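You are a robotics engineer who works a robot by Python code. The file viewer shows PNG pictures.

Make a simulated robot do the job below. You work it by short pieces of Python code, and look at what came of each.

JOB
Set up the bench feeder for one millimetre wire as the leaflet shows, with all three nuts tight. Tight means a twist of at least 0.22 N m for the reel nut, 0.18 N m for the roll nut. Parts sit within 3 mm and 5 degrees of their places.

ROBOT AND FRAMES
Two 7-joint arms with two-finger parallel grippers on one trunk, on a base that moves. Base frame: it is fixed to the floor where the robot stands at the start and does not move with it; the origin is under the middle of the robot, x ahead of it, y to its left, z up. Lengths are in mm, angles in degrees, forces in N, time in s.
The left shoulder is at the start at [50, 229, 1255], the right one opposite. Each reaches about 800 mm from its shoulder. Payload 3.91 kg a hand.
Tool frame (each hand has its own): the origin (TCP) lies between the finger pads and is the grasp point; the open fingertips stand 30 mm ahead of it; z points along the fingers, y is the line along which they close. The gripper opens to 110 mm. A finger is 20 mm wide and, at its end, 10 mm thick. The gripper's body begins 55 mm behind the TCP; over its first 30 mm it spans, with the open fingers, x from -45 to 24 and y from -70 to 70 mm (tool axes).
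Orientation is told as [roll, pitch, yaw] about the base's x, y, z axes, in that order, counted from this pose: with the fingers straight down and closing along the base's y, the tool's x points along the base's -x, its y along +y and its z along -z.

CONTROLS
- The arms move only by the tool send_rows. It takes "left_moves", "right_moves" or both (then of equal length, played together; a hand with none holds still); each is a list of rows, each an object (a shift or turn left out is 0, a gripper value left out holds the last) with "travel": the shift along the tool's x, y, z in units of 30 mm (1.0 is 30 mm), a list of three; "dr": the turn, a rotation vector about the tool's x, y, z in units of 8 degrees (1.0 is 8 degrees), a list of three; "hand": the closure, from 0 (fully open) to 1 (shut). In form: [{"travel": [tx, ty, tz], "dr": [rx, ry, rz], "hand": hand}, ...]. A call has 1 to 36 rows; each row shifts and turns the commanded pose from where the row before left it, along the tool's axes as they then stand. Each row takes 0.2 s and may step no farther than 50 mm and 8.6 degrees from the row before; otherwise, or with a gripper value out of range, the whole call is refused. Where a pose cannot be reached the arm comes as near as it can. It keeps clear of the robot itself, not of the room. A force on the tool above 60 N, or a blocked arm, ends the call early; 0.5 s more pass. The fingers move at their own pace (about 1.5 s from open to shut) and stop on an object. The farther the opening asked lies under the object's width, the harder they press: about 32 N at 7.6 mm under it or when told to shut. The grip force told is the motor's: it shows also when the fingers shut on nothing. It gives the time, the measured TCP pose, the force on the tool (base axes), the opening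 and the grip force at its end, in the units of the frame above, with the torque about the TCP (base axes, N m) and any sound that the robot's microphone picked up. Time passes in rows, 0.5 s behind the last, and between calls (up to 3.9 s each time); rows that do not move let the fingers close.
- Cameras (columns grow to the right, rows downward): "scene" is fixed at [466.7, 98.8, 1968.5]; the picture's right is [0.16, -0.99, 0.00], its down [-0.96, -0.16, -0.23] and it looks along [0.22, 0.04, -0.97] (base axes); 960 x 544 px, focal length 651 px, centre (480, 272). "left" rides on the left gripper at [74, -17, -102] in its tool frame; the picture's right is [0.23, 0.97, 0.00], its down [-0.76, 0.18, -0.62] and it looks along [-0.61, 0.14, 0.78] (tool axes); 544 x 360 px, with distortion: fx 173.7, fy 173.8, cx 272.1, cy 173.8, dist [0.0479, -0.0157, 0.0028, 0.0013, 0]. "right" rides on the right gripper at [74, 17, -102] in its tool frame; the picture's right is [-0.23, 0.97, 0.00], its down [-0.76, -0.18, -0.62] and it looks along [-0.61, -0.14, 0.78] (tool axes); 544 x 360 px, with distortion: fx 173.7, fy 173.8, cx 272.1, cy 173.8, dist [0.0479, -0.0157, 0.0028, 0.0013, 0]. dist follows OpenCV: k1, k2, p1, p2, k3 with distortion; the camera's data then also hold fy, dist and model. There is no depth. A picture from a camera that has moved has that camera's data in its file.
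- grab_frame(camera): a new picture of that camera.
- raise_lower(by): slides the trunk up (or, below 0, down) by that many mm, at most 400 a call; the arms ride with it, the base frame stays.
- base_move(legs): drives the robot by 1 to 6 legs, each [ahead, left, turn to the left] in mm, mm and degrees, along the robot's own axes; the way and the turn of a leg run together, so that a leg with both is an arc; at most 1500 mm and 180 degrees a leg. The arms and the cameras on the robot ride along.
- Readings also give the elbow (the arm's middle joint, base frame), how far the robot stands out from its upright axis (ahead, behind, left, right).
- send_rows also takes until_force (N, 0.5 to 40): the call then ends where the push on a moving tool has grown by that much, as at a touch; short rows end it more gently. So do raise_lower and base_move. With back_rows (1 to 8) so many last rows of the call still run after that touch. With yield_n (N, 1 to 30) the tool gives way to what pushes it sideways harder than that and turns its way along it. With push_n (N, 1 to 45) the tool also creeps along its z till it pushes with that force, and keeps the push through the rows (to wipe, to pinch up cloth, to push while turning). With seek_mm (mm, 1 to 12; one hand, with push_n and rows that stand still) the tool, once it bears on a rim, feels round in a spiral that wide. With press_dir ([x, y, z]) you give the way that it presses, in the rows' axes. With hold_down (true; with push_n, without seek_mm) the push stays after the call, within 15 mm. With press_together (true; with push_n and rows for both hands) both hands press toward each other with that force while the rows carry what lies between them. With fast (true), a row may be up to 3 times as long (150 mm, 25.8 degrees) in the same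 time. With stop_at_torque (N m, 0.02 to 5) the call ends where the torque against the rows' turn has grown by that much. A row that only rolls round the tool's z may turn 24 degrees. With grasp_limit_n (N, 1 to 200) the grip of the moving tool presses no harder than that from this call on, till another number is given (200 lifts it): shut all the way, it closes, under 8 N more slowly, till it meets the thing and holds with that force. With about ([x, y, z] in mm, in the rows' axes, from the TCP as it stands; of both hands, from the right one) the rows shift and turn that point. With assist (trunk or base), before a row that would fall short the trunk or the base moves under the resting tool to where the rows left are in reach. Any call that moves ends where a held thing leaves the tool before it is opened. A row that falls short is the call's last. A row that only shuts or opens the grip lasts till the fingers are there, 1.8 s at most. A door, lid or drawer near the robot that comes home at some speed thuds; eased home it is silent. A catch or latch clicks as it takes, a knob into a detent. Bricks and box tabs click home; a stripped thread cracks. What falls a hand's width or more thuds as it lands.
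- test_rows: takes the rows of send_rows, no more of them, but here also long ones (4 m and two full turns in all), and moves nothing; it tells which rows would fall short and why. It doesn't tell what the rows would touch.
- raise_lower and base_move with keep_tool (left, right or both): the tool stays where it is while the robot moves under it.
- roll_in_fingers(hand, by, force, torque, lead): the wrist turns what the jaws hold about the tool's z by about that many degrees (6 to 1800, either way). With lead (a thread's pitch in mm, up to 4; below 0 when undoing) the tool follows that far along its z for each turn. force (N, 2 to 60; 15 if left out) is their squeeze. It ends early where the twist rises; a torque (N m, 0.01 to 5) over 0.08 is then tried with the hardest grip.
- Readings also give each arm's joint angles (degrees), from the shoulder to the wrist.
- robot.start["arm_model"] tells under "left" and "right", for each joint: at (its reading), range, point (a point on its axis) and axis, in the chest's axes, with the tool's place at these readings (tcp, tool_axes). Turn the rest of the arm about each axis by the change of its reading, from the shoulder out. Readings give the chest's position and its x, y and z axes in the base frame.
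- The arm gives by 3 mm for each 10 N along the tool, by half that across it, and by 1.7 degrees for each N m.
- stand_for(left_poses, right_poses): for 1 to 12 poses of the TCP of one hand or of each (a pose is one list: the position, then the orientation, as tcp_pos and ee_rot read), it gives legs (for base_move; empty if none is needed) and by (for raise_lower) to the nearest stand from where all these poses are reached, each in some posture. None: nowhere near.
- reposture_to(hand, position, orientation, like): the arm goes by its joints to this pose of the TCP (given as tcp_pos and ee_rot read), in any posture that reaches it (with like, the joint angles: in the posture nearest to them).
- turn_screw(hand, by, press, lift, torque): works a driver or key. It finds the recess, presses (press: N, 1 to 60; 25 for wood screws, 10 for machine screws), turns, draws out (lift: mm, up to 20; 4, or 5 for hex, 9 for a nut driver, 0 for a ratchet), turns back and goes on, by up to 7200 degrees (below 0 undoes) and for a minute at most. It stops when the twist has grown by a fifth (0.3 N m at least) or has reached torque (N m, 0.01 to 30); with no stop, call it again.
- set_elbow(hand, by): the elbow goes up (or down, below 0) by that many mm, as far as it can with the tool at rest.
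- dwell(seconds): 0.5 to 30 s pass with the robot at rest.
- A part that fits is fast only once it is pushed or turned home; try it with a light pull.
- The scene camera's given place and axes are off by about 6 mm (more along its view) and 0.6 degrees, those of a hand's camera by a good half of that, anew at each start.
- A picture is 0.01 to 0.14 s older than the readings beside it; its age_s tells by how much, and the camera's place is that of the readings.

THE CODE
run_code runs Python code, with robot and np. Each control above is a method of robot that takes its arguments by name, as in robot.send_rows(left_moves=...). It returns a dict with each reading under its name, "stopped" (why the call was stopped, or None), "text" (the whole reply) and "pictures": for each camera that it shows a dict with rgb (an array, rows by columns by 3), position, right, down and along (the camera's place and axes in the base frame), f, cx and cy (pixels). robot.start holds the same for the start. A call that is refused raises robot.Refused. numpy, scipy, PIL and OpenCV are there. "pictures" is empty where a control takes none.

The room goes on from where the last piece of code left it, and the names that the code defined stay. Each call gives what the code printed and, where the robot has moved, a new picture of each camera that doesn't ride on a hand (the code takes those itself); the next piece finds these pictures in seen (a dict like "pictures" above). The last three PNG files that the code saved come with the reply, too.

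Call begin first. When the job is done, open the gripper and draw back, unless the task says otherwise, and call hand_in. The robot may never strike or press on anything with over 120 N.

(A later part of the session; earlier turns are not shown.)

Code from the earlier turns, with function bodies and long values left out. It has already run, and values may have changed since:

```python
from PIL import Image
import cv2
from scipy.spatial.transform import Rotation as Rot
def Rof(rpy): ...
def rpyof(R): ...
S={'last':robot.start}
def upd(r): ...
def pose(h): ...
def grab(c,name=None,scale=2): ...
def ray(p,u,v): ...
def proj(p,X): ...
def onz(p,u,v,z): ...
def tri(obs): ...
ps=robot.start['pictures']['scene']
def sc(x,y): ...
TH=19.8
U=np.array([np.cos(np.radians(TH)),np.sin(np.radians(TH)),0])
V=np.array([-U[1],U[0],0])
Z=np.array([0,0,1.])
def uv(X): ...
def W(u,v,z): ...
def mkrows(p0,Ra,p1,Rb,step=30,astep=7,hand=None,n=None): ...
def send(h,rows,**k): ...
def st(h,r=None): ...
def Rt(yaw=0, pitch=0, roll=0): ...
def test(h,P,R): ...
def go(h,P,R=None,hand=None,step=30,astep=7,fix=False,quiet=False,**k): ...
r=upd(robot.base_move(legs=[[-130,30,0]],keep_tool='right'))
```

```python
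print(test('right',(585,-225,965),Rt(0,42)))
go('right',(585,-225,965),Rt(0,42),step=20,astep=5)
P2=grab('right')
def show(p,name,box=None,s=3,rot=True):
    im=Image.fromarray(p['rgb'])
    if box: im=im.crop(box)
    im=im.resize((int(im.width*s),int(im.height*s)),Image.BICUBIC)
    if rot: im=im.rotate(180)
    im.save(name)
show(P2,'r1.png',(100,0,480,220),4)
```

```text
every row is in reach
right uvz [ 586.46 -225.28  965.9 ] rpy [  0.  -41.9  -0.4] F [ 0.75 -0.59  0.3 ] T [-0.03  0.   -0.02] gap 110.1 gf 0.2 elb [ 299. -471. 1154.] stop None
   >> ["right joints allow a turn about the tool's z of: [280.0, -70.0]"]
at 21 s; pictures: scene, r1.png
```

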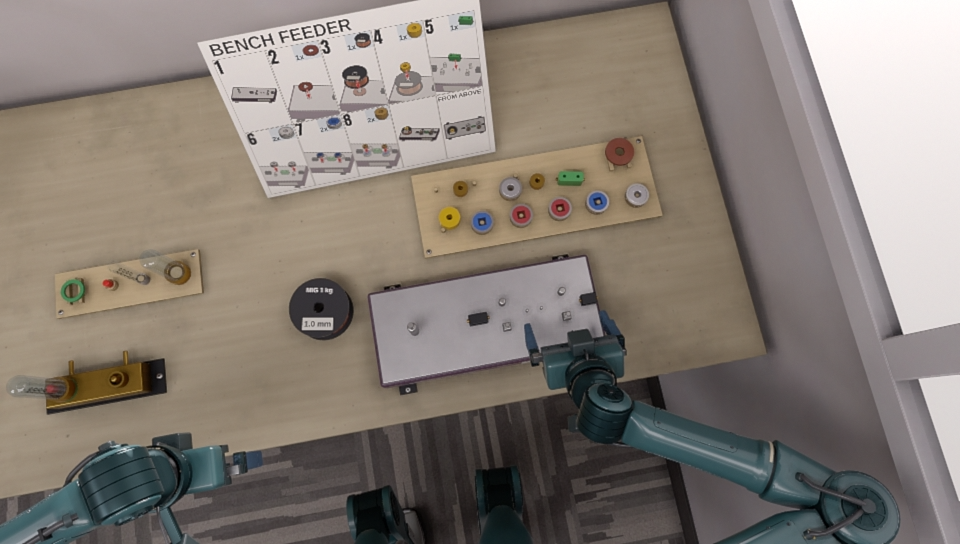

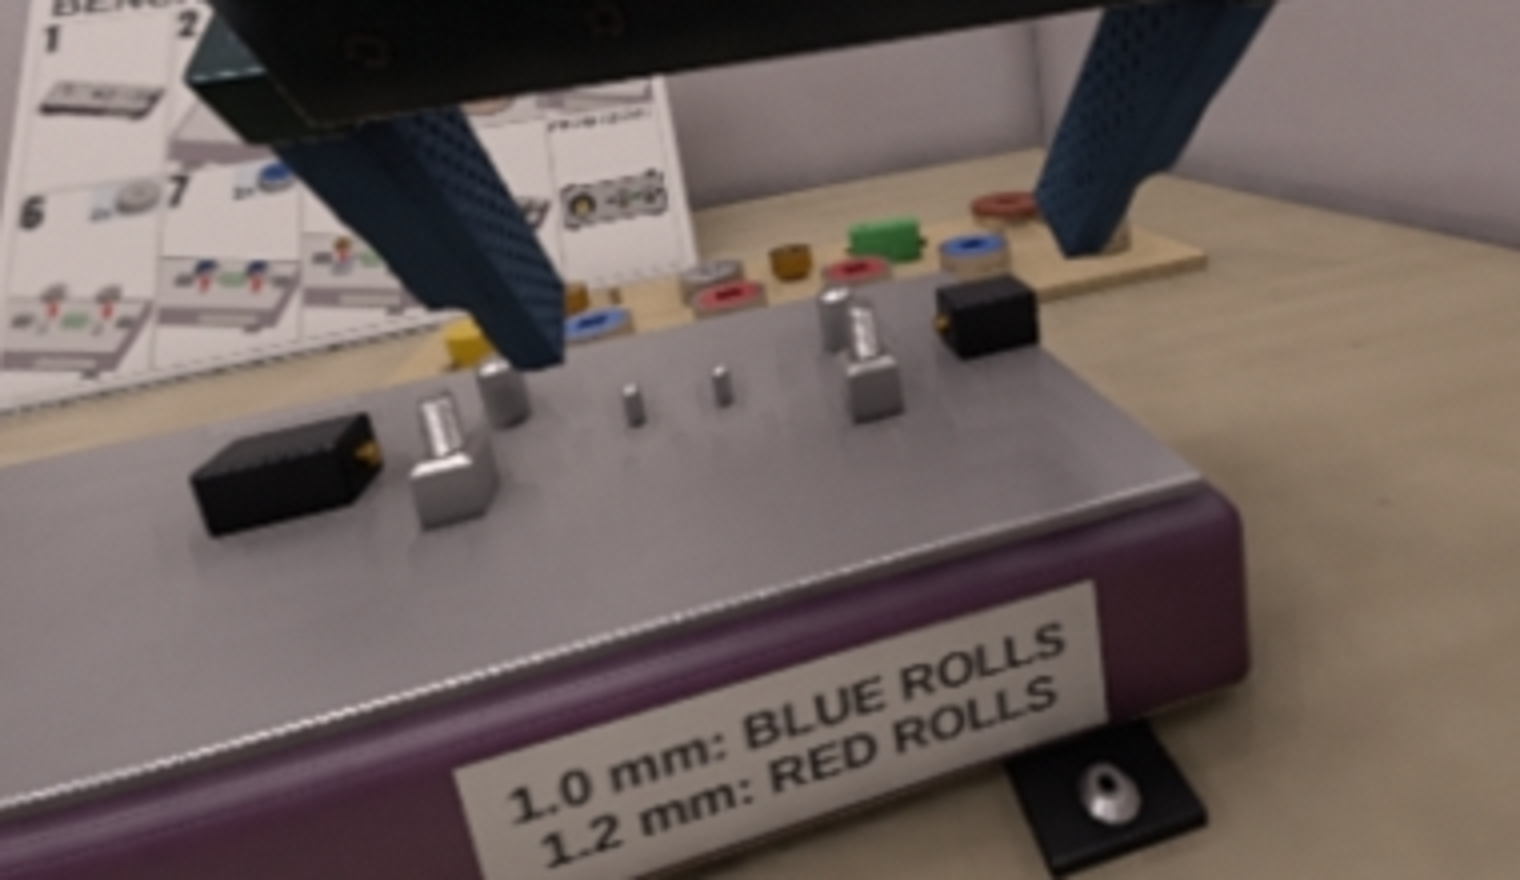

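```python
import pickle
DB=[]
def snap(h,tag):
    p=grab(h); q,R=pose(h)
    p=dict(p); p['tcp']=q; p['R']=R; p['h']=h; p['tag']=tag; p['gap']=S['last'][h+'_finger_gap']
    DB.append(p); return p
def sheet(ps_,name,box=(92,0,452,220),s=2.2,cols=2,rot=False):
    ims=[]
    for p in ps_:
        im=Image.fromarray(p['rgb']).crop(box); im=im.resize((int(im.width*s),int(im.height*s)),Image.BICUBIC)
        ims.append(im.rotate(180) if rot else im)
    w,h=ims[0].size; rows=(len(ims)+cols-1)//cols
    o=Image.new('RGB',(w*cols,h*rows))
    for i,im in enumerate(ims): o.paste(im,((i%cols)*w,(i//cols)*h))
    o.save(name)
F=[]
go('right',(640,-187,985),Rt(0))
for yaw in [35,0,-45,-90,-135,-180]:
    r=go('right',(640,-187,975),Rt(yaw))
    if r['stopped']: break
    robot.dwell(seconds=0.5)
    upd(robot.dwell(seconds=0.5))
    F.append(snap('right','feed%d'%yaw))
sheet(F,'r1.png')
```

```text
right uvz [ 639.27 -186.04  984.4 ] rpy [0.3 0.  0.2] F [ 0.13  0.06 -0.4 ] T [0.05 0.04 0.04] gap 110.1 gf 0.0 elb [ 431. -406. 1166.] stop None
   >> ["right joints allow a turn about the tool's z of: [300.0, -40.0]"]
right uvz [ 638.83 -187.58  974.7 ] rpy [-0.2 -0.1 35.3] F [-0.08 -0.5   1.  ] T [ 0.02 -0.02 -0.02] gap 110.1 gf 0.1 elb [ 435. -406. 1162.] stop None
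   >> ["right joints allow a turn about the tool's z of: [330.0, 0.0]"]
right uvz [ 640.24 -186.61  974.7 ] rpy [-0.4  0.   0. ] F [-0.33  0.55 -0.3 ] T [ 0.02 -0.01  0.02] gap 110.1 gf 0.1 elb [ 433. -406. 1164.] stop None
   >> ["right joints allow a turn about the tool's z of: [300.0, -40.0]"]
right uvz [ 640.45 -186.9   974.7 ] rpy [ -0.3   0.  -45.3] F [0.8  0.46 0.  ] T [ 0.    0.01 -0.02] gap 110.1 gf 0.1 elb [ 435. -410. 1160.] stop None
   >> ["right joints allow a turn about the tool's z of: [250.0, -80.0]"]
right uvz [ 639.26 -187.85  975.2 ] rpy [  0.1   0.  -90.4] F [ 0.91 -0.12  0.9 ] T [ 0.   -0.02  0.03] gap 110.1 gf 0.1 elb [ 431. -406. 1160.] stop None
   >> ["right joints allow a turn about the tool's z of: [210.0, -130.0]"]
right uvz [ 641.29 -186.35  974.9 ] rpy [   0.     0.5 -135. ] F [0.03 0.09 0.4 ] T [0.04 0.01 0.  ] gap 110.1 gf 0.0 elb [ 434. -406. 1155.] stop None
   >> ["right joints allow a turn about the tool's z of: [160.0, -170.0]"]
right uvz [ 639.36 -187.57  974.  ] rpy [  -0.1   -0.1 -180.2] F [-0.03  0.22  0.4 ] T [ 0.05 -0.01 -0.01] gap 110.1 gf 0.0 elb [ 430. -406. 1158.] stop None
   >> ["right joints allow a turn about the tool's z of: [120.0, -220.0]"]
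at 39 s; pictures: scene, r1.png
```

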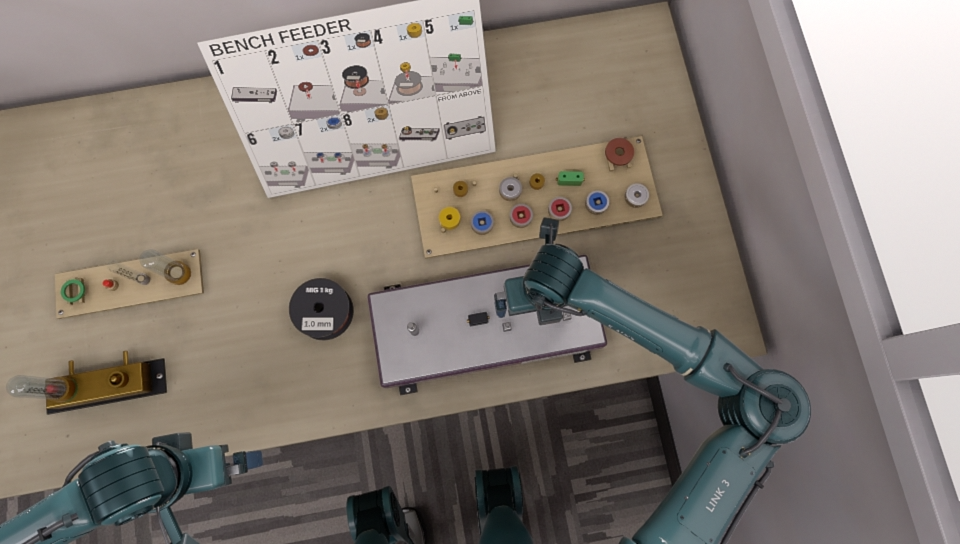

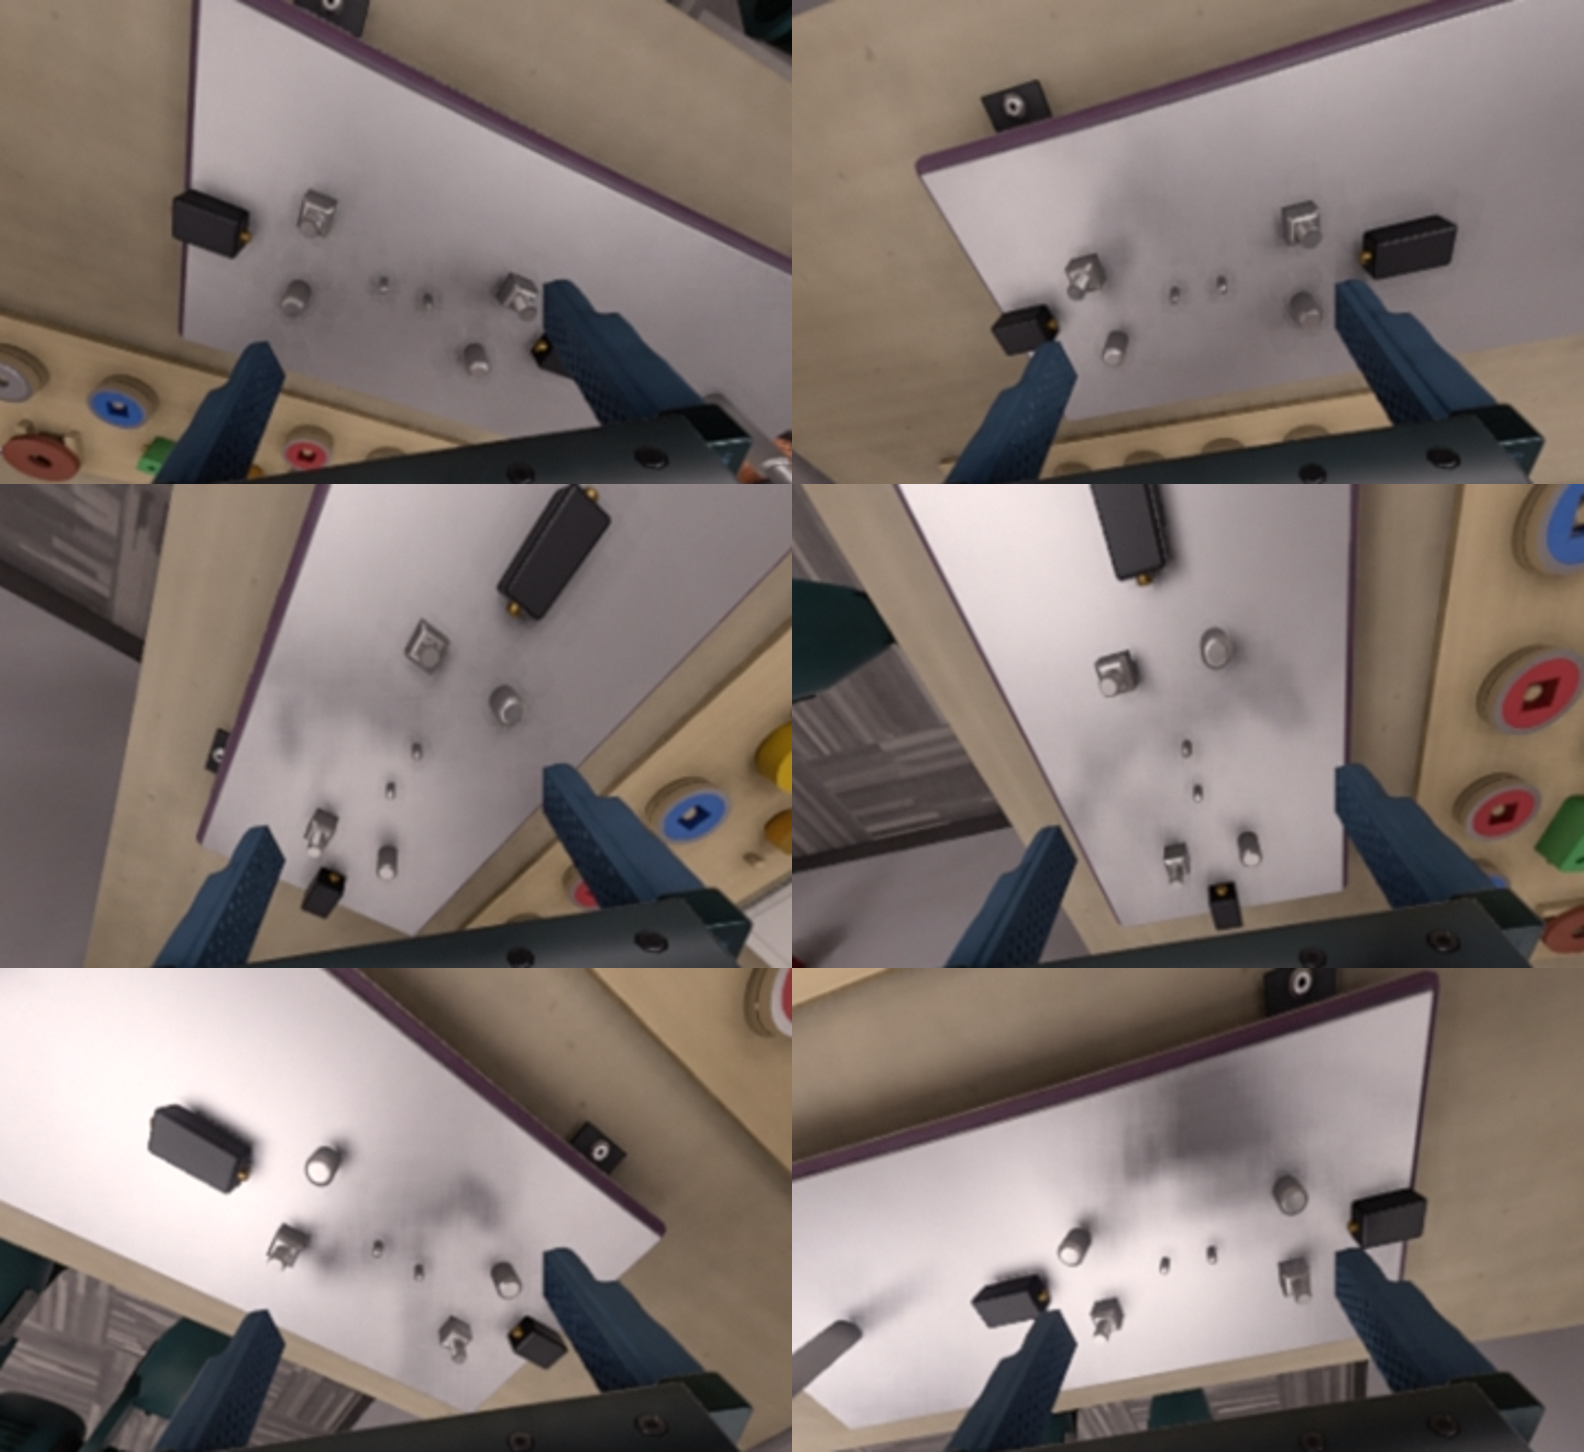

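```python
a=uv(onz(ps,269,198,848)); b=uv(onz(ps,495,152,848)); print(a,b)
o,d=ray(ps,198,42); o=uv(o); d=uv(d); print(o+d*(a[1]-o[1])/d[1])
go('right',(700,-230,1020),Rt(-90))
r=upd(robot.base_move(legs=[[130,-10,0]])); print(uv(np.array(list(r['robot x, y, heading'][:2])+[0])),r['stopped']); st('right')
print(test('right',(899,-398,880),Rt(0)))
print(test('right',(899,-398,960),Rt(0)))
```

```text
[934.42 240.08 848.  ] [ 948.83 -180.28  848.  ]
[1076.12  240.08 1125.86]
right uvz [ 699.9  -229.02 1021.6 ] rpy [ -0.1   0.1 -89.8] F [ 0.4  -0.67  1.  ] T [0.   0.   0.01] gap 110.1 gf 0.0 elb [ 448. -393. 1166.] stop None
   >> ["right joints allow a turn about the tool's z of: [220.0, -110.0]"]
[316.38  49.24   0.  ] None
right uvz [ 830.61 -239.41 1020.7 ] rpy [ -0.2  -0.1 -90.1] F [ 0.57  0.11 -0.3 ] T [-0.    0.02  0.01] gap 110.1 gf 0.0 elb [ 582. -404. 1172.] stop None
right hand would fall short: row 13 (row 13: joint 7 at its end (1 is at the shoulder); short by 14.0 mm and 6.0 degrees; another posture of the arm reaches the last pose; with assist the robot looks for a place from which the rows are in reach)
right hand would fall short: row 13 (row 13: joint 7 at its end (1 is at the shoulder); short by 9.0 mm and 4.0 degrees; another posture of the arm reaches the last pose; with assist the robot looks for a place from which the rows are in reach)
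at 43 s; pictures: scene
```

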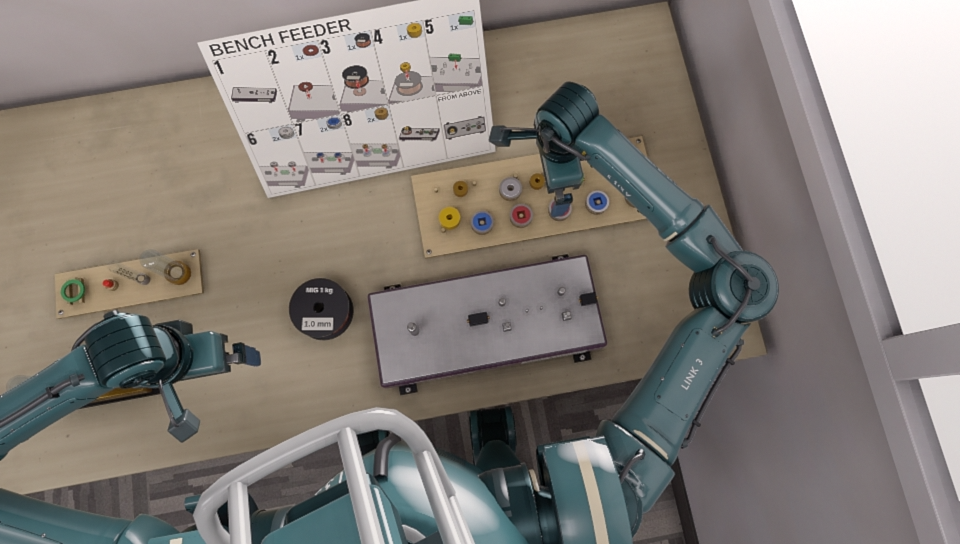

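```python
T=[]
for P,yaw in [((835,-240,950),-10),((835,-240,950),-60),((835,-260,950),-110),((835,-240,950),-180),((835,-230,950),-240),((835,-240,950),-290)]:
    t=test('right',P,Rt(yaw))
    if 'every' not in t: print(t); continue
    r=go('right',P,Rt(yaw))
    if r['stopped']: break
    upd(robot.dwell(seconds=0.5))
    T.append(snap('right','tray%d'%yaw))
sheet(T,'r1.png')
```

```text
right uvz [ 834.86 -240.3   950.  ] rpy [-0.1  0.2 -9.9] F [-0.01 -0.32  0.  ] T [-0.01  0.01  0.02] gap 110.1 gf 0.1 elb [ 581. -401. 1143.] stop None
   >> ["right joints allow a turn about the tool's z of: [300.0, -30.0]"]
right uvz [ 834.74 -239.73  950.3 ] rpy [  0.2  -0.2 -60.1] F [-0.55 -0.65 -0.2 ] T [-0.01  0.    0.03] gap 110.1 gf 0.1 elb [ 581. -398. 1145.] stop None
   >> ["right joints allow a turn about the tool's z of: [250.0, -80.0]"]
right uvz [ 834.37 -262.02  949.4 ] rpy [  -0.2    0.3 -109.8] F [-1.1  0.5  0.6] T [ 0.01 -0.01  0.02] gap 110.1 gf 0.1 elb [ 570. -408. 1141.] stop None
   >> ["right joints allow a turn about the tool's z of: [210.0, -130.0]"]
right uvz [ 835.9 -237.7  949.5] rpy [  -0.1   -0.1 -180.1] F [-0.43  0.58 -0.5 ] T [-0.03 -0.03  0.  ] gap 110.1 gf 0.1 elb [ 581. -395. 1139.] stop None
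   >> ["right joints allow a turn about the tool's z of: [130.0, -200.0]"]
right uvz [ 835.96 -231.03  950.4 ] rpy [  0.1   0.5 119.4] F [ 0.11  0.6  -0.9 ] T [-0.04 -0.03 -0.02] gap 110.1 gf 0.0 elb [ 584. -394. 1134.] stop None
   >> ["right joints allow a turn about the tool's z of: [70.0, -270.0]"]
right uvz [ 833.96 -239.55  952.3 ] rpy [-0.4 -0.1 69.7] F [-0.03 -0.09 -0.4 ] T [ 0.03  0.04 -0.01] gap 110.1 gf 0.0 elb [ 575. -398. 1132.] stop None
   >> ["right joints allow a turn about the tool's z of: [20.0, -310.0]"]
at 60 s; pictures: scene, r1.png
```

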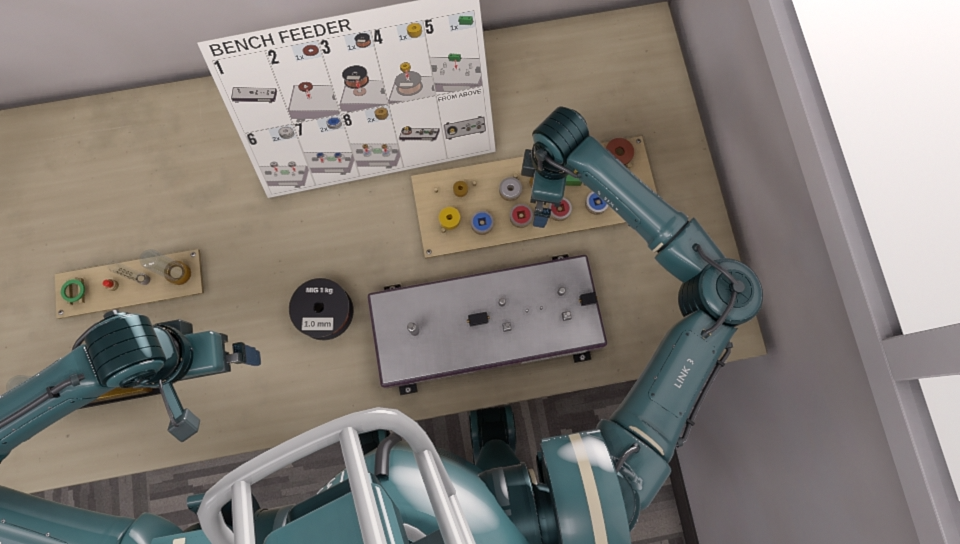

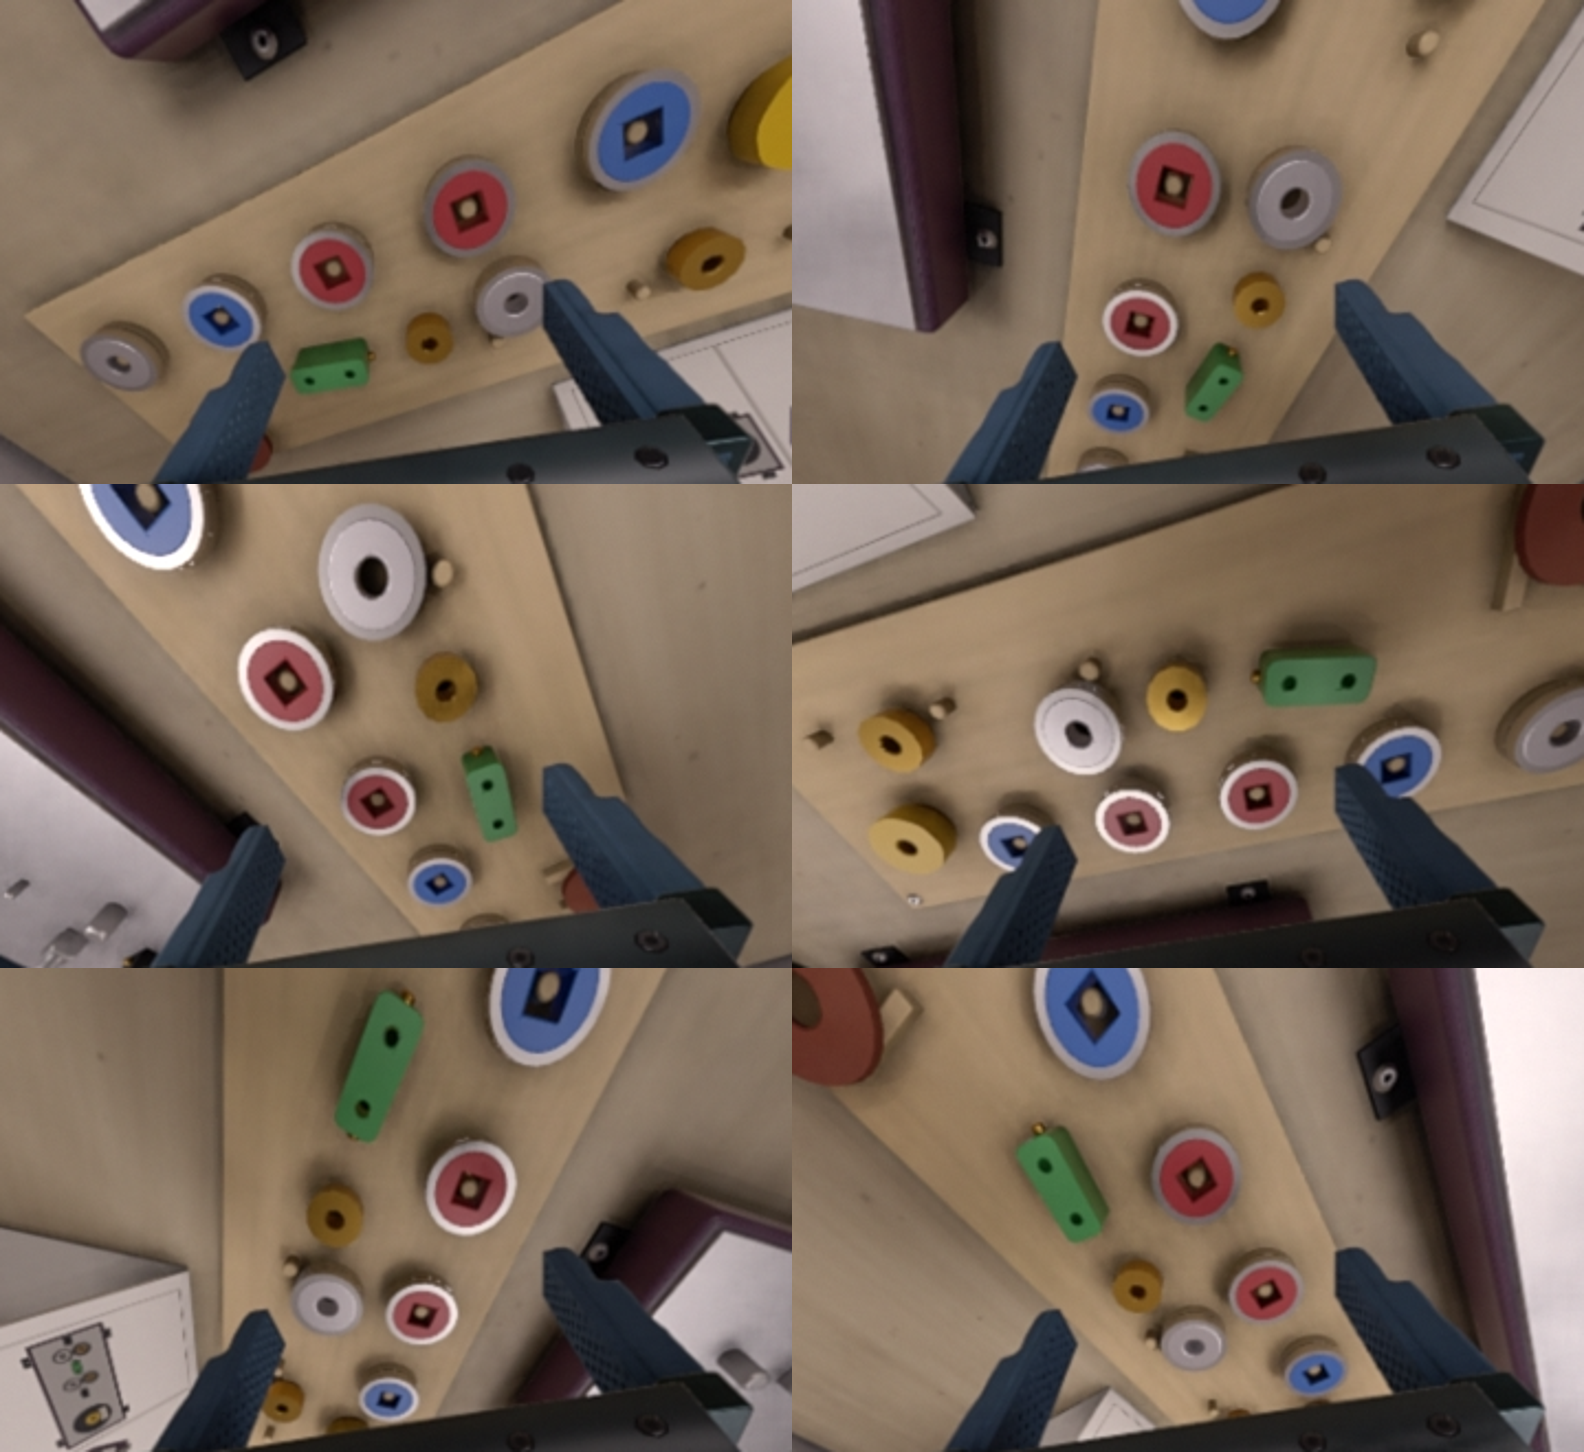

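```python
from scipy.optimize import least_squares
def Rc(p):
    M=np.array([p['right'],p['down'],p['along']]).T; u,s,vt=np.linalg.svd(M); return u@vt
for p in DB[:12]:
    print(p['R'].T@(p['position']-p['tcp']), Rot.from_matrix(p['R'].T@Rc(p)).as_rotvec(degrees=True))
def un(x,y,s=2.2,box=(92,0,452,220)):
    w=int((box[2]-box[0])*s); h=int((box[3]-box[1])*s)
    return box[0]+(x%w+0.5)/s-0.5, box[1]+(y%h+0.5)/s-0.5
cl=[dict(red1=(469,209),red2=(333,269),blue1=(637,132),blue2=(221,317),gL=(350,374),gR=(310,381),brass2=(429,343),brass1=(711,262),grey1=(516,302),sBR=(264,42)),
dict(red1=(1174,185),red2=(1140,321),blue2=(1118,411),gL=(1223,381),gR=(1203,408),brass2=(1260,305),grey1=(1294,202),sBR=(987,239)),
dict(blue1=(147,497),red1=(286,680),red2=(378,800),blue2=(440,882),gL=(487,786),gR=(498,824),brass2=(446,690),grey1=(371,577)),
dict(red1=(1133,820),red2=(1257,794),blue2=(1396,765),blue1=(1019,843),gL=(1289,683),gR=(1348,681),brass2=(1178,700),grey1=(1078,734),brass1=(890,745),sBR=(1247,892)),
dict(blue2=(548,985),red2=(470,1189),red1=(422,1312),blue1=(388,1397),gR=(391,1037),gL=(362,1108),brass2=(335,1219),grey1=(327,1306),brass1=(282,1408),sBR=(599,1250)),
dict(blue2=(1092,1003),red2=(1196,1177),red1=(1266,1291),blue1=(1315,1372),gR=(1045,1165),gL=(1076,1219),brass2=(1137,1291),grey1=(1194,1346),sBR=(1386,1078))]
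OBS=[(T[i],n,*un(*xy)) for i,c in enumerate(cl) for n,xy in c.items()]
clf=[dict(noz2=(246,237),noz1=(541,347),pin2=(384,288),pin1=(428,303),idl2=(291,305),idl1=(479,366)),
dict(noz2=(1052,326),noz1=(1366,257),pin2=(1174,298),pin1=(1222,287),idl2=(1112,356),idl1=(1309,316),sFR=(1013,105)),
dict(noz2=(334,877),noz1=(514,609),pin2=(391,794),pin1=(418,754),idl2=(386,870),idl1=(511,713)),
dict(noz2=(1221,891),noz1=(1144,579),pin2=(1198,797),pin1=(1186,751),idl2=(1251,856),idl1=(1216,652)),
dict(noz2=(517,1334),noz1=(242,1176),pin2=(420,1276),pin1=(377,1252),idl2=(509,1288),idl1=(319,1172),sBR=(599,1152)),
dict(noz2=(1354,1228),noz1=(1043,1296),pin2=(1212,1258),pin1=(1164,1269),idl2=(1294,1201),idl1=(1070,1254),sBR=(1301,982))]
OBS+=[(F[i],n,*un(*xy)) for i,c in enumerate(clf) for n,xy in c.items()]
HE={'right':np.zeros(6),'left':np.zeros(6)}
def cor(p,he=None,dp=None):
    he=HE[p['h']] if he is None else he
    R=Rc(p); q=dict(p)
    pos=p['position']+R@he[:3]; R2=R@Rot.from_rotvec(he[3:],degrees=True).as_matrix()
    if dp is not None:
        dR=Rot.from_rotvec(dp[3:],degrees=True).as_matrix(); pos=p['tcp']+dp[:3]+dR@(pos-p['tcp']); R2=dR@R2
    q['position']=pos; q['right'],q['down'],q['along']=R2.T
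    return q
def bundle(OBS,h,sp=0.2,sa=0.08,spx=0.35,fixed={}):
    names=sorted({o[1] for o in OBS}-set(fixed)); fr=[]
    for o in OBS:
        if not any(o[0] is f for f in fr): fr.append(o[0])
    fi=[[i for i,f in enumerate(fr) if f is o[0]][0] for o in OBS]
    X0=np.array([tri([(cor(o[0]),o[2],o[3]) for o in OBS if o[1]==n])[0] for n in names]).reshape(-1,3)
    def res(x,raw=False):
        he=x[:6]; dp=x[6:6+6*len(fr)].reshape(-1,6); X=dict(zip(names,x[6+6*len(fr):].reshape(-1,3))); X.update(fixed)
        cs=[cor(f,he,d) for f,d in zip(fr,dp)]
        e=np.array([proj(cs[i],X[o[1]])[0]-o[2:] for o,i in zip(OBS,fi)])
        if raw: return e,dp,X
        return np.r_[e.ravel()/spx,(dp/np.array([sp]*3+[sa]*3)).ravel(),he/np.array([3,3,3,.5,.5,.5])]
    s=least_squares(res,np.r_[HE[h],np.zeros(6*len(fr)),X0.ravel()],loss='soft_l1')
    e,dp,X=res(s.x,True); C=np.linalg.inv(s.jac.T@s.jac)
    print('he',s.x[:6],'sd',np.sqrt(np.diag(C)[:6]),'rms',np.sqrt((e**2).mean()),'dp rms',np.sqrt((dp**2).mean(0)))
    return s.x[:6],X,e
he,X,e=bundle(OBS,'right')
for n in X: print(n,uv(X[n]))
print([(o[1],o[0]['tag'],ee) for o,ee in zip(OBS,e) if np.abs(ee).max()>0.7])
```

```text
[  72.96   16.34 -101.46] [-27.38 -34.52  98.76]
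[  73.84   17.42 -100.73] [-27.5  -34.71  98.74]
[  73.59   17.99 -102.9 ] [-27.38 -34.45  98.76]
[  75.35   18.19 -101.57] [-27.23 -34.43  98.66]
[  72.3    16.69 -102.77] [-27.39 -34.58  98.83]
[  73.52   16.72 -102.86] [-27.37 -34.36  98.64]
[  73.85   17.53 -100.94] [-27.51 -34.58  98.72]
[  74.96   18.67 -101.4 ] [-27.31 -34.36  98.79]
[  75.61   16.55 -102.53] [-27.4 -34.6  98.8]
[  73.76   17.89 -101.22] [-27.25 -34.58  98.89]
[  72.03   17.   -103.67] [-27.47 -34.43  98.88]
[ 74.85  16.48 -99.85] [-27.58 -34.49  98.77]
he [-1.95 -6.79 -2.06  0.15 -0.05 -0.28] sd [0.5  3.11 3.81 0.16 0.15 0.12] rms 0.29632331501378534 dp rms [0.31 0.54 0.28 0.05 0.03 0.03]
blue1 [ 812.89 -128.65  863.7 ]
blue2 [ 814.59 -337.83  863.06]
brass1 [ 880.63 -100.82  867.72]
brass2 [ 871.18 -238.33  867.37]
gL [ 868.43 -286.06  874.58]
gR [ 863.66 -309.42  874.78]
grey1 [ 866.07 -188.46  865.82]
idl1 [ 659.86 -134.58  909.06]
idl2 [ 660.88 -235.05  908.8 ]
noz1 [ 639.02 -107.79  902.06]
noz2 [ 640.37 -261.17  902.4 ]
pin1 [ 639.49 -172.77  900.55]
pin2 [ 640.01 -196.8   901.19]
red1 [ 813.45 -197.95  863.01]
red2 [ 813.92 -268.41  862.99]
sBR [ 728.57 -254.2   846.3 ]
sFR [ 580.68   79.91 1731.17]
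[('red1', 'tray-110', array([0.74, 0.36])), ('blue2', 'tray-240', array([-0.03,  0.95])), ('sBR', 'tray-240', array([-0.82,  0.33])), ('idl1', 'feed35', array([0.13, 0.98])), ('pin1', 'feed-45', array([-0.74, -0.31])), ('idl1', 'feed-45', array([-0.62, -1.05])), ('idl2', 'feed-90', array([-0.14,  0.88])), ('noz2', 'feed-180', array([-0.76, -0.01]))]
at 60 s; pictures: none, as the robot has not moved
```

```python
ims=[]
for i in range(6):
    r=upd(robot.dwell(seconds=0.7)); p=grab('right'); ims.append(p)
    q,R=pose('right')
    g=lambda p: cv2.cvtColor(p['rgb'],cv2.COLOR_RGB2GRAY)[10:138,200:328].astype(np.float32)
    sh=cv2.phaseCorrelate(g(ims[0]),g(p),cv2.createHanningWindow((128,128),cv2.CV_32F))[0]
    print(r['clock'],q,r['right_ee_rot'],p['position'],R.T@(p['position']-q),r['chest position'],np.array(sh))
```

```text
60.6 [865.8  57.5 952.3] [-0.3, -0.2, 89.7] [ 848.1  -17.4 1051.8] [ 74.64  16.79 -99.85] [279.3, 153.1, 1167.0] [0. 0.]
61.3 [865.8  57.5 952.2] [-0.2, -0.2, 89.7] [ 848.1  -17.4 1051.8] [ 74.64  16.96 -99.92] [279.3, 153.1, 1167.0] [-0.01  0.1 ]
62.0 [865.8  57.4 952.2] [-0.3, -0.2, 89.7] [ 848.1  -17.4 1051.8] [ 74.54  16.79 -99.95] [279.3, 153.1, 1167.0] [0.03 0.16]
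62.7 [865.8  57.4 952.2] [-0.3, -0.2, 89.7] [ 848.1  -17.4 1051.8] [ 74.54  16.79 -99.95] [279.3, 153.1, 1167.0] [0.04 0.06]
63.4 [865.8  57.4 952.2] [-0.3, -0.2, 89.7] [ 848.1  -17.4 1051.8] [ 74.54  16.79 -99.95] [279.3, 153.1, 1167.0] [0.03 0.06]
64.1 [865.8  57.4 952.2] [-0.3, -0.2, 89.7] [ 848.1  -17.4 1051.8] [ 74.54  16.79 -99.95] [279.3, 153.1, 1167.0] [0.03 0.05]
at 64 s; pictures: scene
```

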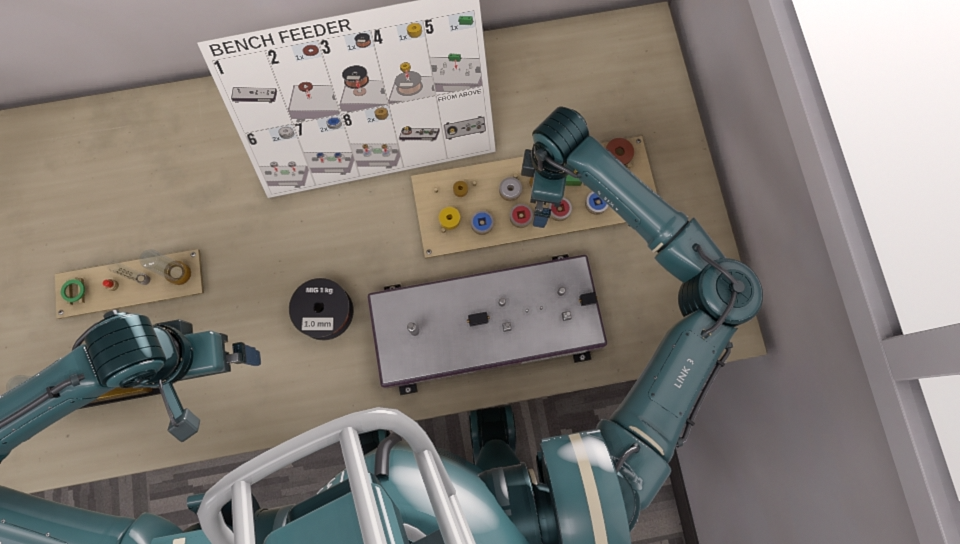

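```python
OBS=[o for o in OBS if o[1]!='sFR']
# nominal mount
CAMT={'right':np.array([74,17.2,-101.9]),'left':np.array([74,-17.2,-101.9])}
CAMR={'right':Rot.from_matrix([p['R'].T@Rc(p) for p in DB[:12]]).mean().as_matrix()}
def fuse(p,w=0.5):
    # combine the TCP reading and the camera's own pose reading
    h=p['h']; Ra=p['R']; Rb=Rc(p)@CAMR[h].T
    R=Rot.from_matrix([Ra,Rb]).mean([w,1-w]).as_matrix()
    t=w*p['tcp']+(1-w)*(p['position']-R@CAMT[h])
    return t,R
def cor(p,he=None,dp=None,w=None):
    h=p['h']; he=HE[h] if he is None else he
    w=WW if w is None else w
    key='_f%.2f'%w
    if key not in p: p[key]=fuse(p,w)
    t,R=p[key]
    if dp is None and 'dp' in p: dp=p['dp']
    if dp is not None:
        t=t+dp[:3]; R=Rot.from_rotvec(dp[3:],degrees=True).as_matrix()@R
    q=dict(p); q['position']=t+R@(CAMT[h]+he[:3]); R2=R@Rot.from_rotvec(he[3:],degrees=True).as_matrix()@CAMR[h]
    q['right'],q['down'],q['along']=R2.T; q['t']=t; q['Rt']=R
    return q
P2=dict(P2); P2.update(h='right',tcp=W(586.46,-225.28,965.9),R=Rof([0,-41.9,-0.4+TH]),tag='tilt')
def unr(x,y,box,s): # for pictures shown turned by 180
    return box[2]-(x+0.5)/s-0.5, box[3]-(y+0.5)/s-0.5
b=(100,0,480,220)
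OBS+=[(P2,n,*unr(x,y,b,4)) for n,(x,y) in dict(noz1=(369,453),noz2=(943,324),pin1=(630,385),pin2=(721,369),idl1=(497,368),idl2=(834,292)).items()]
for WW in [1.0,0.0,0.5]:
    he,X,e=bundle(OBS,'right',sp=0.7,sa=0.1)
for n in X: print(n,uv(X[n]))
```

```text
he [ 6.32  0.04 -8.11  0.21  0.34  0.04] sd [0.7  0.57 1.98 0.13 0.16 0.17] rms 0.29879052789860966 dp rms [0.47 0.46 0.41 0.03 0.02 0.04]
he [ 6.46 -0.21 -5.08  0.18  0.29 -0.1 ] sd [0.7  0.59 1.98 0.13 0.16 0.18] rms 0.3037839067072022 dp rms [0.41 0.62 0.65 0.02 0.01 0.04]
he [ 6.38 -0.08 -6.58  0.2   0.32 -0.04] sd [0.69 0.57 1.94 0.13 0.16 0.17] rms 0.3001625496125125 dp rms [0.31 0.3  0.36 0.03 0.01 0.04]
blue1 [ 813.17 -129.06  872.94]
blue2 [ 814.42 -338.27  872.12]
brass1 [ 881.04 -101.24  876.89]
brass2 [ 871.23 -238.85  876.76]
gL [ 868.37 -286.49  884.01]
gR [ 863.56 -309.85  884.11]
grey1 [ 866.25 -189.01  875.1 ]
idl1 [ 659.95 -134.74  917.43]
idl2 [ 660.8  -235.19  917.86]
noz1 [ 639.14 -107.85  910.18]
noz2 [ 640.03 -261.84  910.49]
pin1 [ 639.65 -172.87  909.81]
pin2 [ 639.99 -197.08  910.05]
red1 [ 813.55 -198.31  872.23]
red2 [ 813.94 -268.79  872.25]
sBR [ 728.35 -254.36  855.48]
at 64 s; pictures: none, as the robot has not moved
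```

```python
HE['right']=he
CMD={}
def mv(h,P,R=None,hand=None,step=30,astep=7,quiet=False,pad=0,**k):
    # moves by dead reckoning of the commanded pose
    if h not in CMD: CMD[h]=pose(h)
    p0,Ra=CMD[h]
    if R is None: R=Ra
    rows=mkrows(p0,Ra,W(*P),R,step,astep,hand)+[{}]*pad
    for i in range(0,len(rows),36):
        r=send(h,rows[i:i+36],**k)
        if r['stopped']: break
    if r['stopped'] or 'short' in r['text']: CMD.pop(h)
    else: CMD[h]=(W(*P),R)
    if not quiet: st(h)
    return r
def grip(h,gap=None,val=None,**k):
    v=val if val is not None else 1-gap/110.
    r=send(h,[{'hand':float(v)}],**k); return r
mv('right',(860,-290,960),Rt(-180)); mv('right',(900,-300,940),Rt(-90))
G=[]
for g in [110,70,30,0]:
    grip('right',g); G.append(snap('right','g%d'%g)); print(S['last']['right_finger_gap'])
sheet(G,'r1.png',box=(150,80,440,220),s=3)
```

```text
right uvz [ 860.87 -290.27  957.9 ] rpy [  -0.2   -0.3 -179.9] F [ 0.79 -0.18  0.  ] T [0.02 0.02 0.  ] gap 110.1 gf 0.0 elb [ 580. -399. 1142.] stop None
   >> ["right joints allow a turn about the tool's z of: [140.0, -190.0]"]
right uvz [ 900.62 -301.18  937.8 ] rpy [ -0.3   0.  -89.7] F [-1.36  0.06 -0.9 ] T [0.02 0.02 0.02] gap 110.1 gf 0.1 elb [ 610. -367. 1137.] stop None
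   >> ["right joints allow a turn about the tool's z of: [240.0, -90.0]"]
110.1
70.0
30.1
0.0
at 74 s; pictures: scene, r1.png
```

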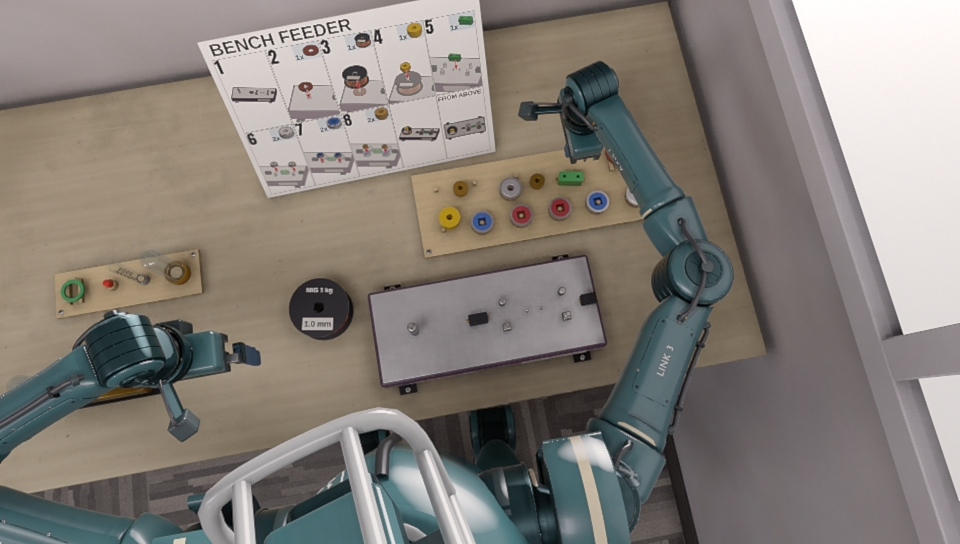

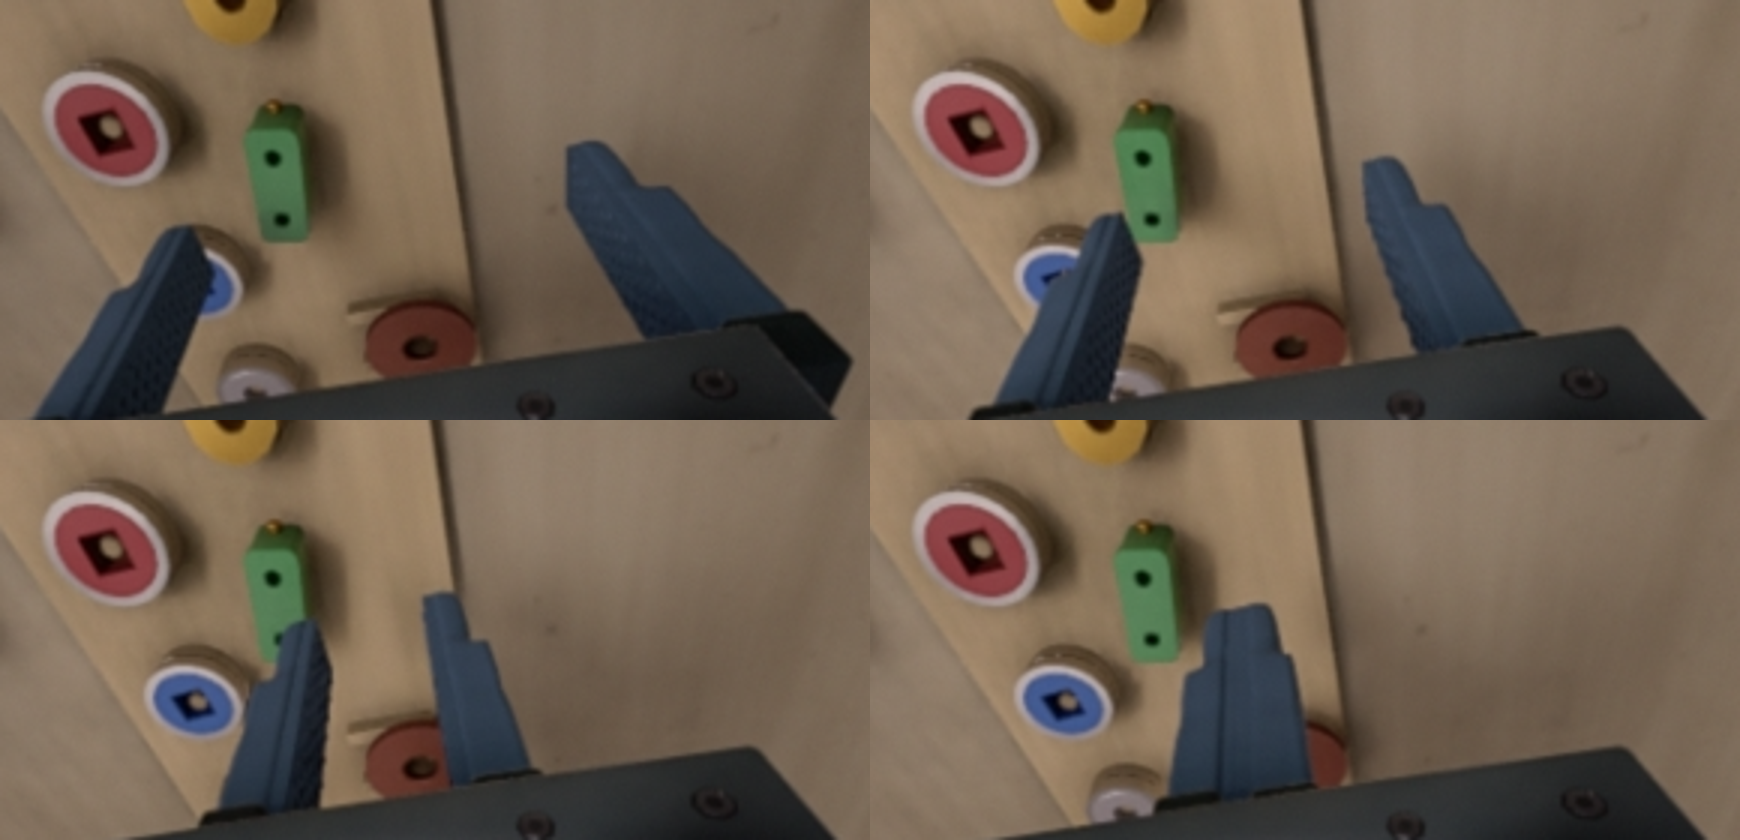

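```python
def toolcam(h,he=None):
    he=HE[h] if he is None else he
    q={k:DB[0][k] for k in ['f','fy','cx','cy','dist']}
    q['position']=CAMT[h]+he[:3]; q['right'],q['down'],q['along']=(Rot.from_rotvec(he[3:],degrees=True).as_matrix()@CAMR[h]).T
    return q
bx=(150,80,440,220)
def shifted(q,y): q=dict(q); q['position']=q['position']-np.array([0,y,0]); return q
q=toolcam('right')
pts=[((567,148),55),((1363,163),35),((423,597),15),((191,226),-55),((1121,213),-35),((313,621),-15),((1225,609),0)]
print('near corner',tri([(shifted(q,y),*un(*xy,s=3,box=bx)) for xy,y in pts]))
pts=[((567,207),55),((213,272),-55),((1143,262),-35),((332,672),-15)]
print('far corner',tri([(shifted(q,y),*un(*xy,s=3,box=bx)) for xy,y in pts]))
mv('right',(900,-300,905))
r=mv('right',(900,-300,870),step=3,until_force=3)
r=upd(robot.dwell(seconds=0.6)); st('right'); p=snap('right','touch'); print(uv(fuse(p)[0]))
CMD.pop('right',None)
mv('right',(900,-300,940))
```

```text
near corner (array([11.46,  0.05, 24.32]), [0.2, 0.7, 1.4, 1.3, 0.3, 0.7, 3.1])
far corner (array([-7.27,  0.25, 24.81]), [0.3, 0.5, 0.3, 0.6])
right uvz [ 899.33 -298.27  903.2 ] rpy [ -0.3   0.  -89.8] F [ 0.   0.  -0.6] T [ 0.04  0.02 -0.01] gap 0.0 gf 24.8 elb [ 608. -365. 1121.] stop None
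   >> ["right joints allow a turn about the tool's z of: [240.0, -90.0]"]
right uvz [ 899.83 -299.83  889.1 ] rpy [ -0.3   0.  -89.8] F [0.27 0.75 0.7 ] T [ 0.02  0.02 -0.01] gap 0.0 gf 25.1 elb [ 608. -361. 1118.] stop stopped in row 7 (right hand): the force on the tool changed by as much as was asked; the commanded pose now lies on the row's line, as far along as the tool got
   >> ["right joints allow a turn about the tool's z of: [240.0, -90.0]", "stopped in row 7 (right hand): the force on the tool changed by as much as was asked; the commanded pose now lies on the row's line, as far along as the tool got"]
right uvz [ 899.83 -299.83  889.1 ] rpy [ -0.3   0.  -89.8] F [-0.43  0.58 -0.1 ] T [ 0.    0.   -0.02] gap 0.0 gf 24.6 elb [ 608. -361. 1118.] stop None
[ 899.56 -299.75  888.55]
right uvz [ 899.24 -300.89  940.4 ] rpy [ -0.2  -0.1 -89.8] F [ 0.32 -0.01 -0.6 ] T [-0.01  0.    0.01] gap 0.0 gf 25.2 elb [ 609. -372. 1137.] stop None
   >> ["right joints allow a turn about the tool's z of: [240.0, -90.0]"]
at 78 s; pictures: scene
```

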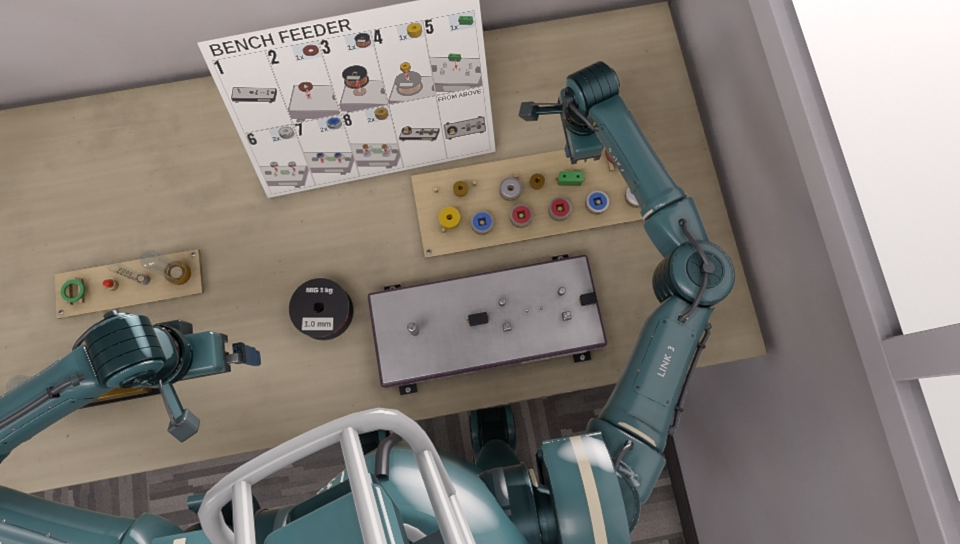

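```python
from PIL import ImageDraw
def ortho(p,c,z,half=(40,40),res=6,raw=False):
    # picture of the plane z round c=(u,v); up = +u, left = +v
    q=p if raw or 'h' not in p else cor(p)
    n=int(2*half[0]*res); m=int(2*half[1]*res)
    uu=c[0]+half[0]-(np.arange(n)+0.5)/res; vv=c[1]+half[1]-(np.arange(m)+0.5)/res
    A,B=np.meshgrid(uu,vv,indexing='ij')
    Xs=A.reshape(-1,1)*U+B.reshape(-1,1)*V+z*Z
    xy=proj(q,Xs).astype(np.float32).reshape(n,m,2)
    return cv2.remap(p['rgb'],xy[...,0],xy[...,1],cv2.INTER_CUBIC)
for hz in [-6.6,-3,0]:
    HE['right']=he.copy(); HE['right'][2]=hz
    out=[]
    for p,vc in [(T[0],-300),(T[3],-300),(T[4],-300),(G[0],-300),(T[1],-200),(T[2],-250)]:
        o=ortho(p,(920,vc),858.5,half=(15,10),res=10).astype(float); prof=(o[...,0]-o[...,2]+0.5*o[...,1]).mean(1)
        g=cv2.GaussianBlur(np.gradient(prof).reshape(-1,1),(1,0),3).ravel() if False else np.convolve(np.gradient(prof),np.ones(7)/7,'same')
        i=np.argmax(g[10:-10])+10; out.append(935-(i+0.5)/10)
    print(hz,np.array(out))
HE['right']=he.copy(); HE['right'][2]=-2
o=np.vstack([np.hstack([ortho(p,(850,-260),858.5,half=(85,110),res=3.5) for p in pp]) for pp in [(T[0],T[3]),(T[2],T[5])]])
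Image.fromarray(o).save('r1.png')
```

```text
-6.6 [928.75 927.35 929.25 928.05 927.95 927.85]
-3 [925.35 927.15 927.95 927.75 925.85 926.95]
0 [922.85 926.95 926.95 927.65 924.15 926.25]
at 78 s; pictures: r1.png
```

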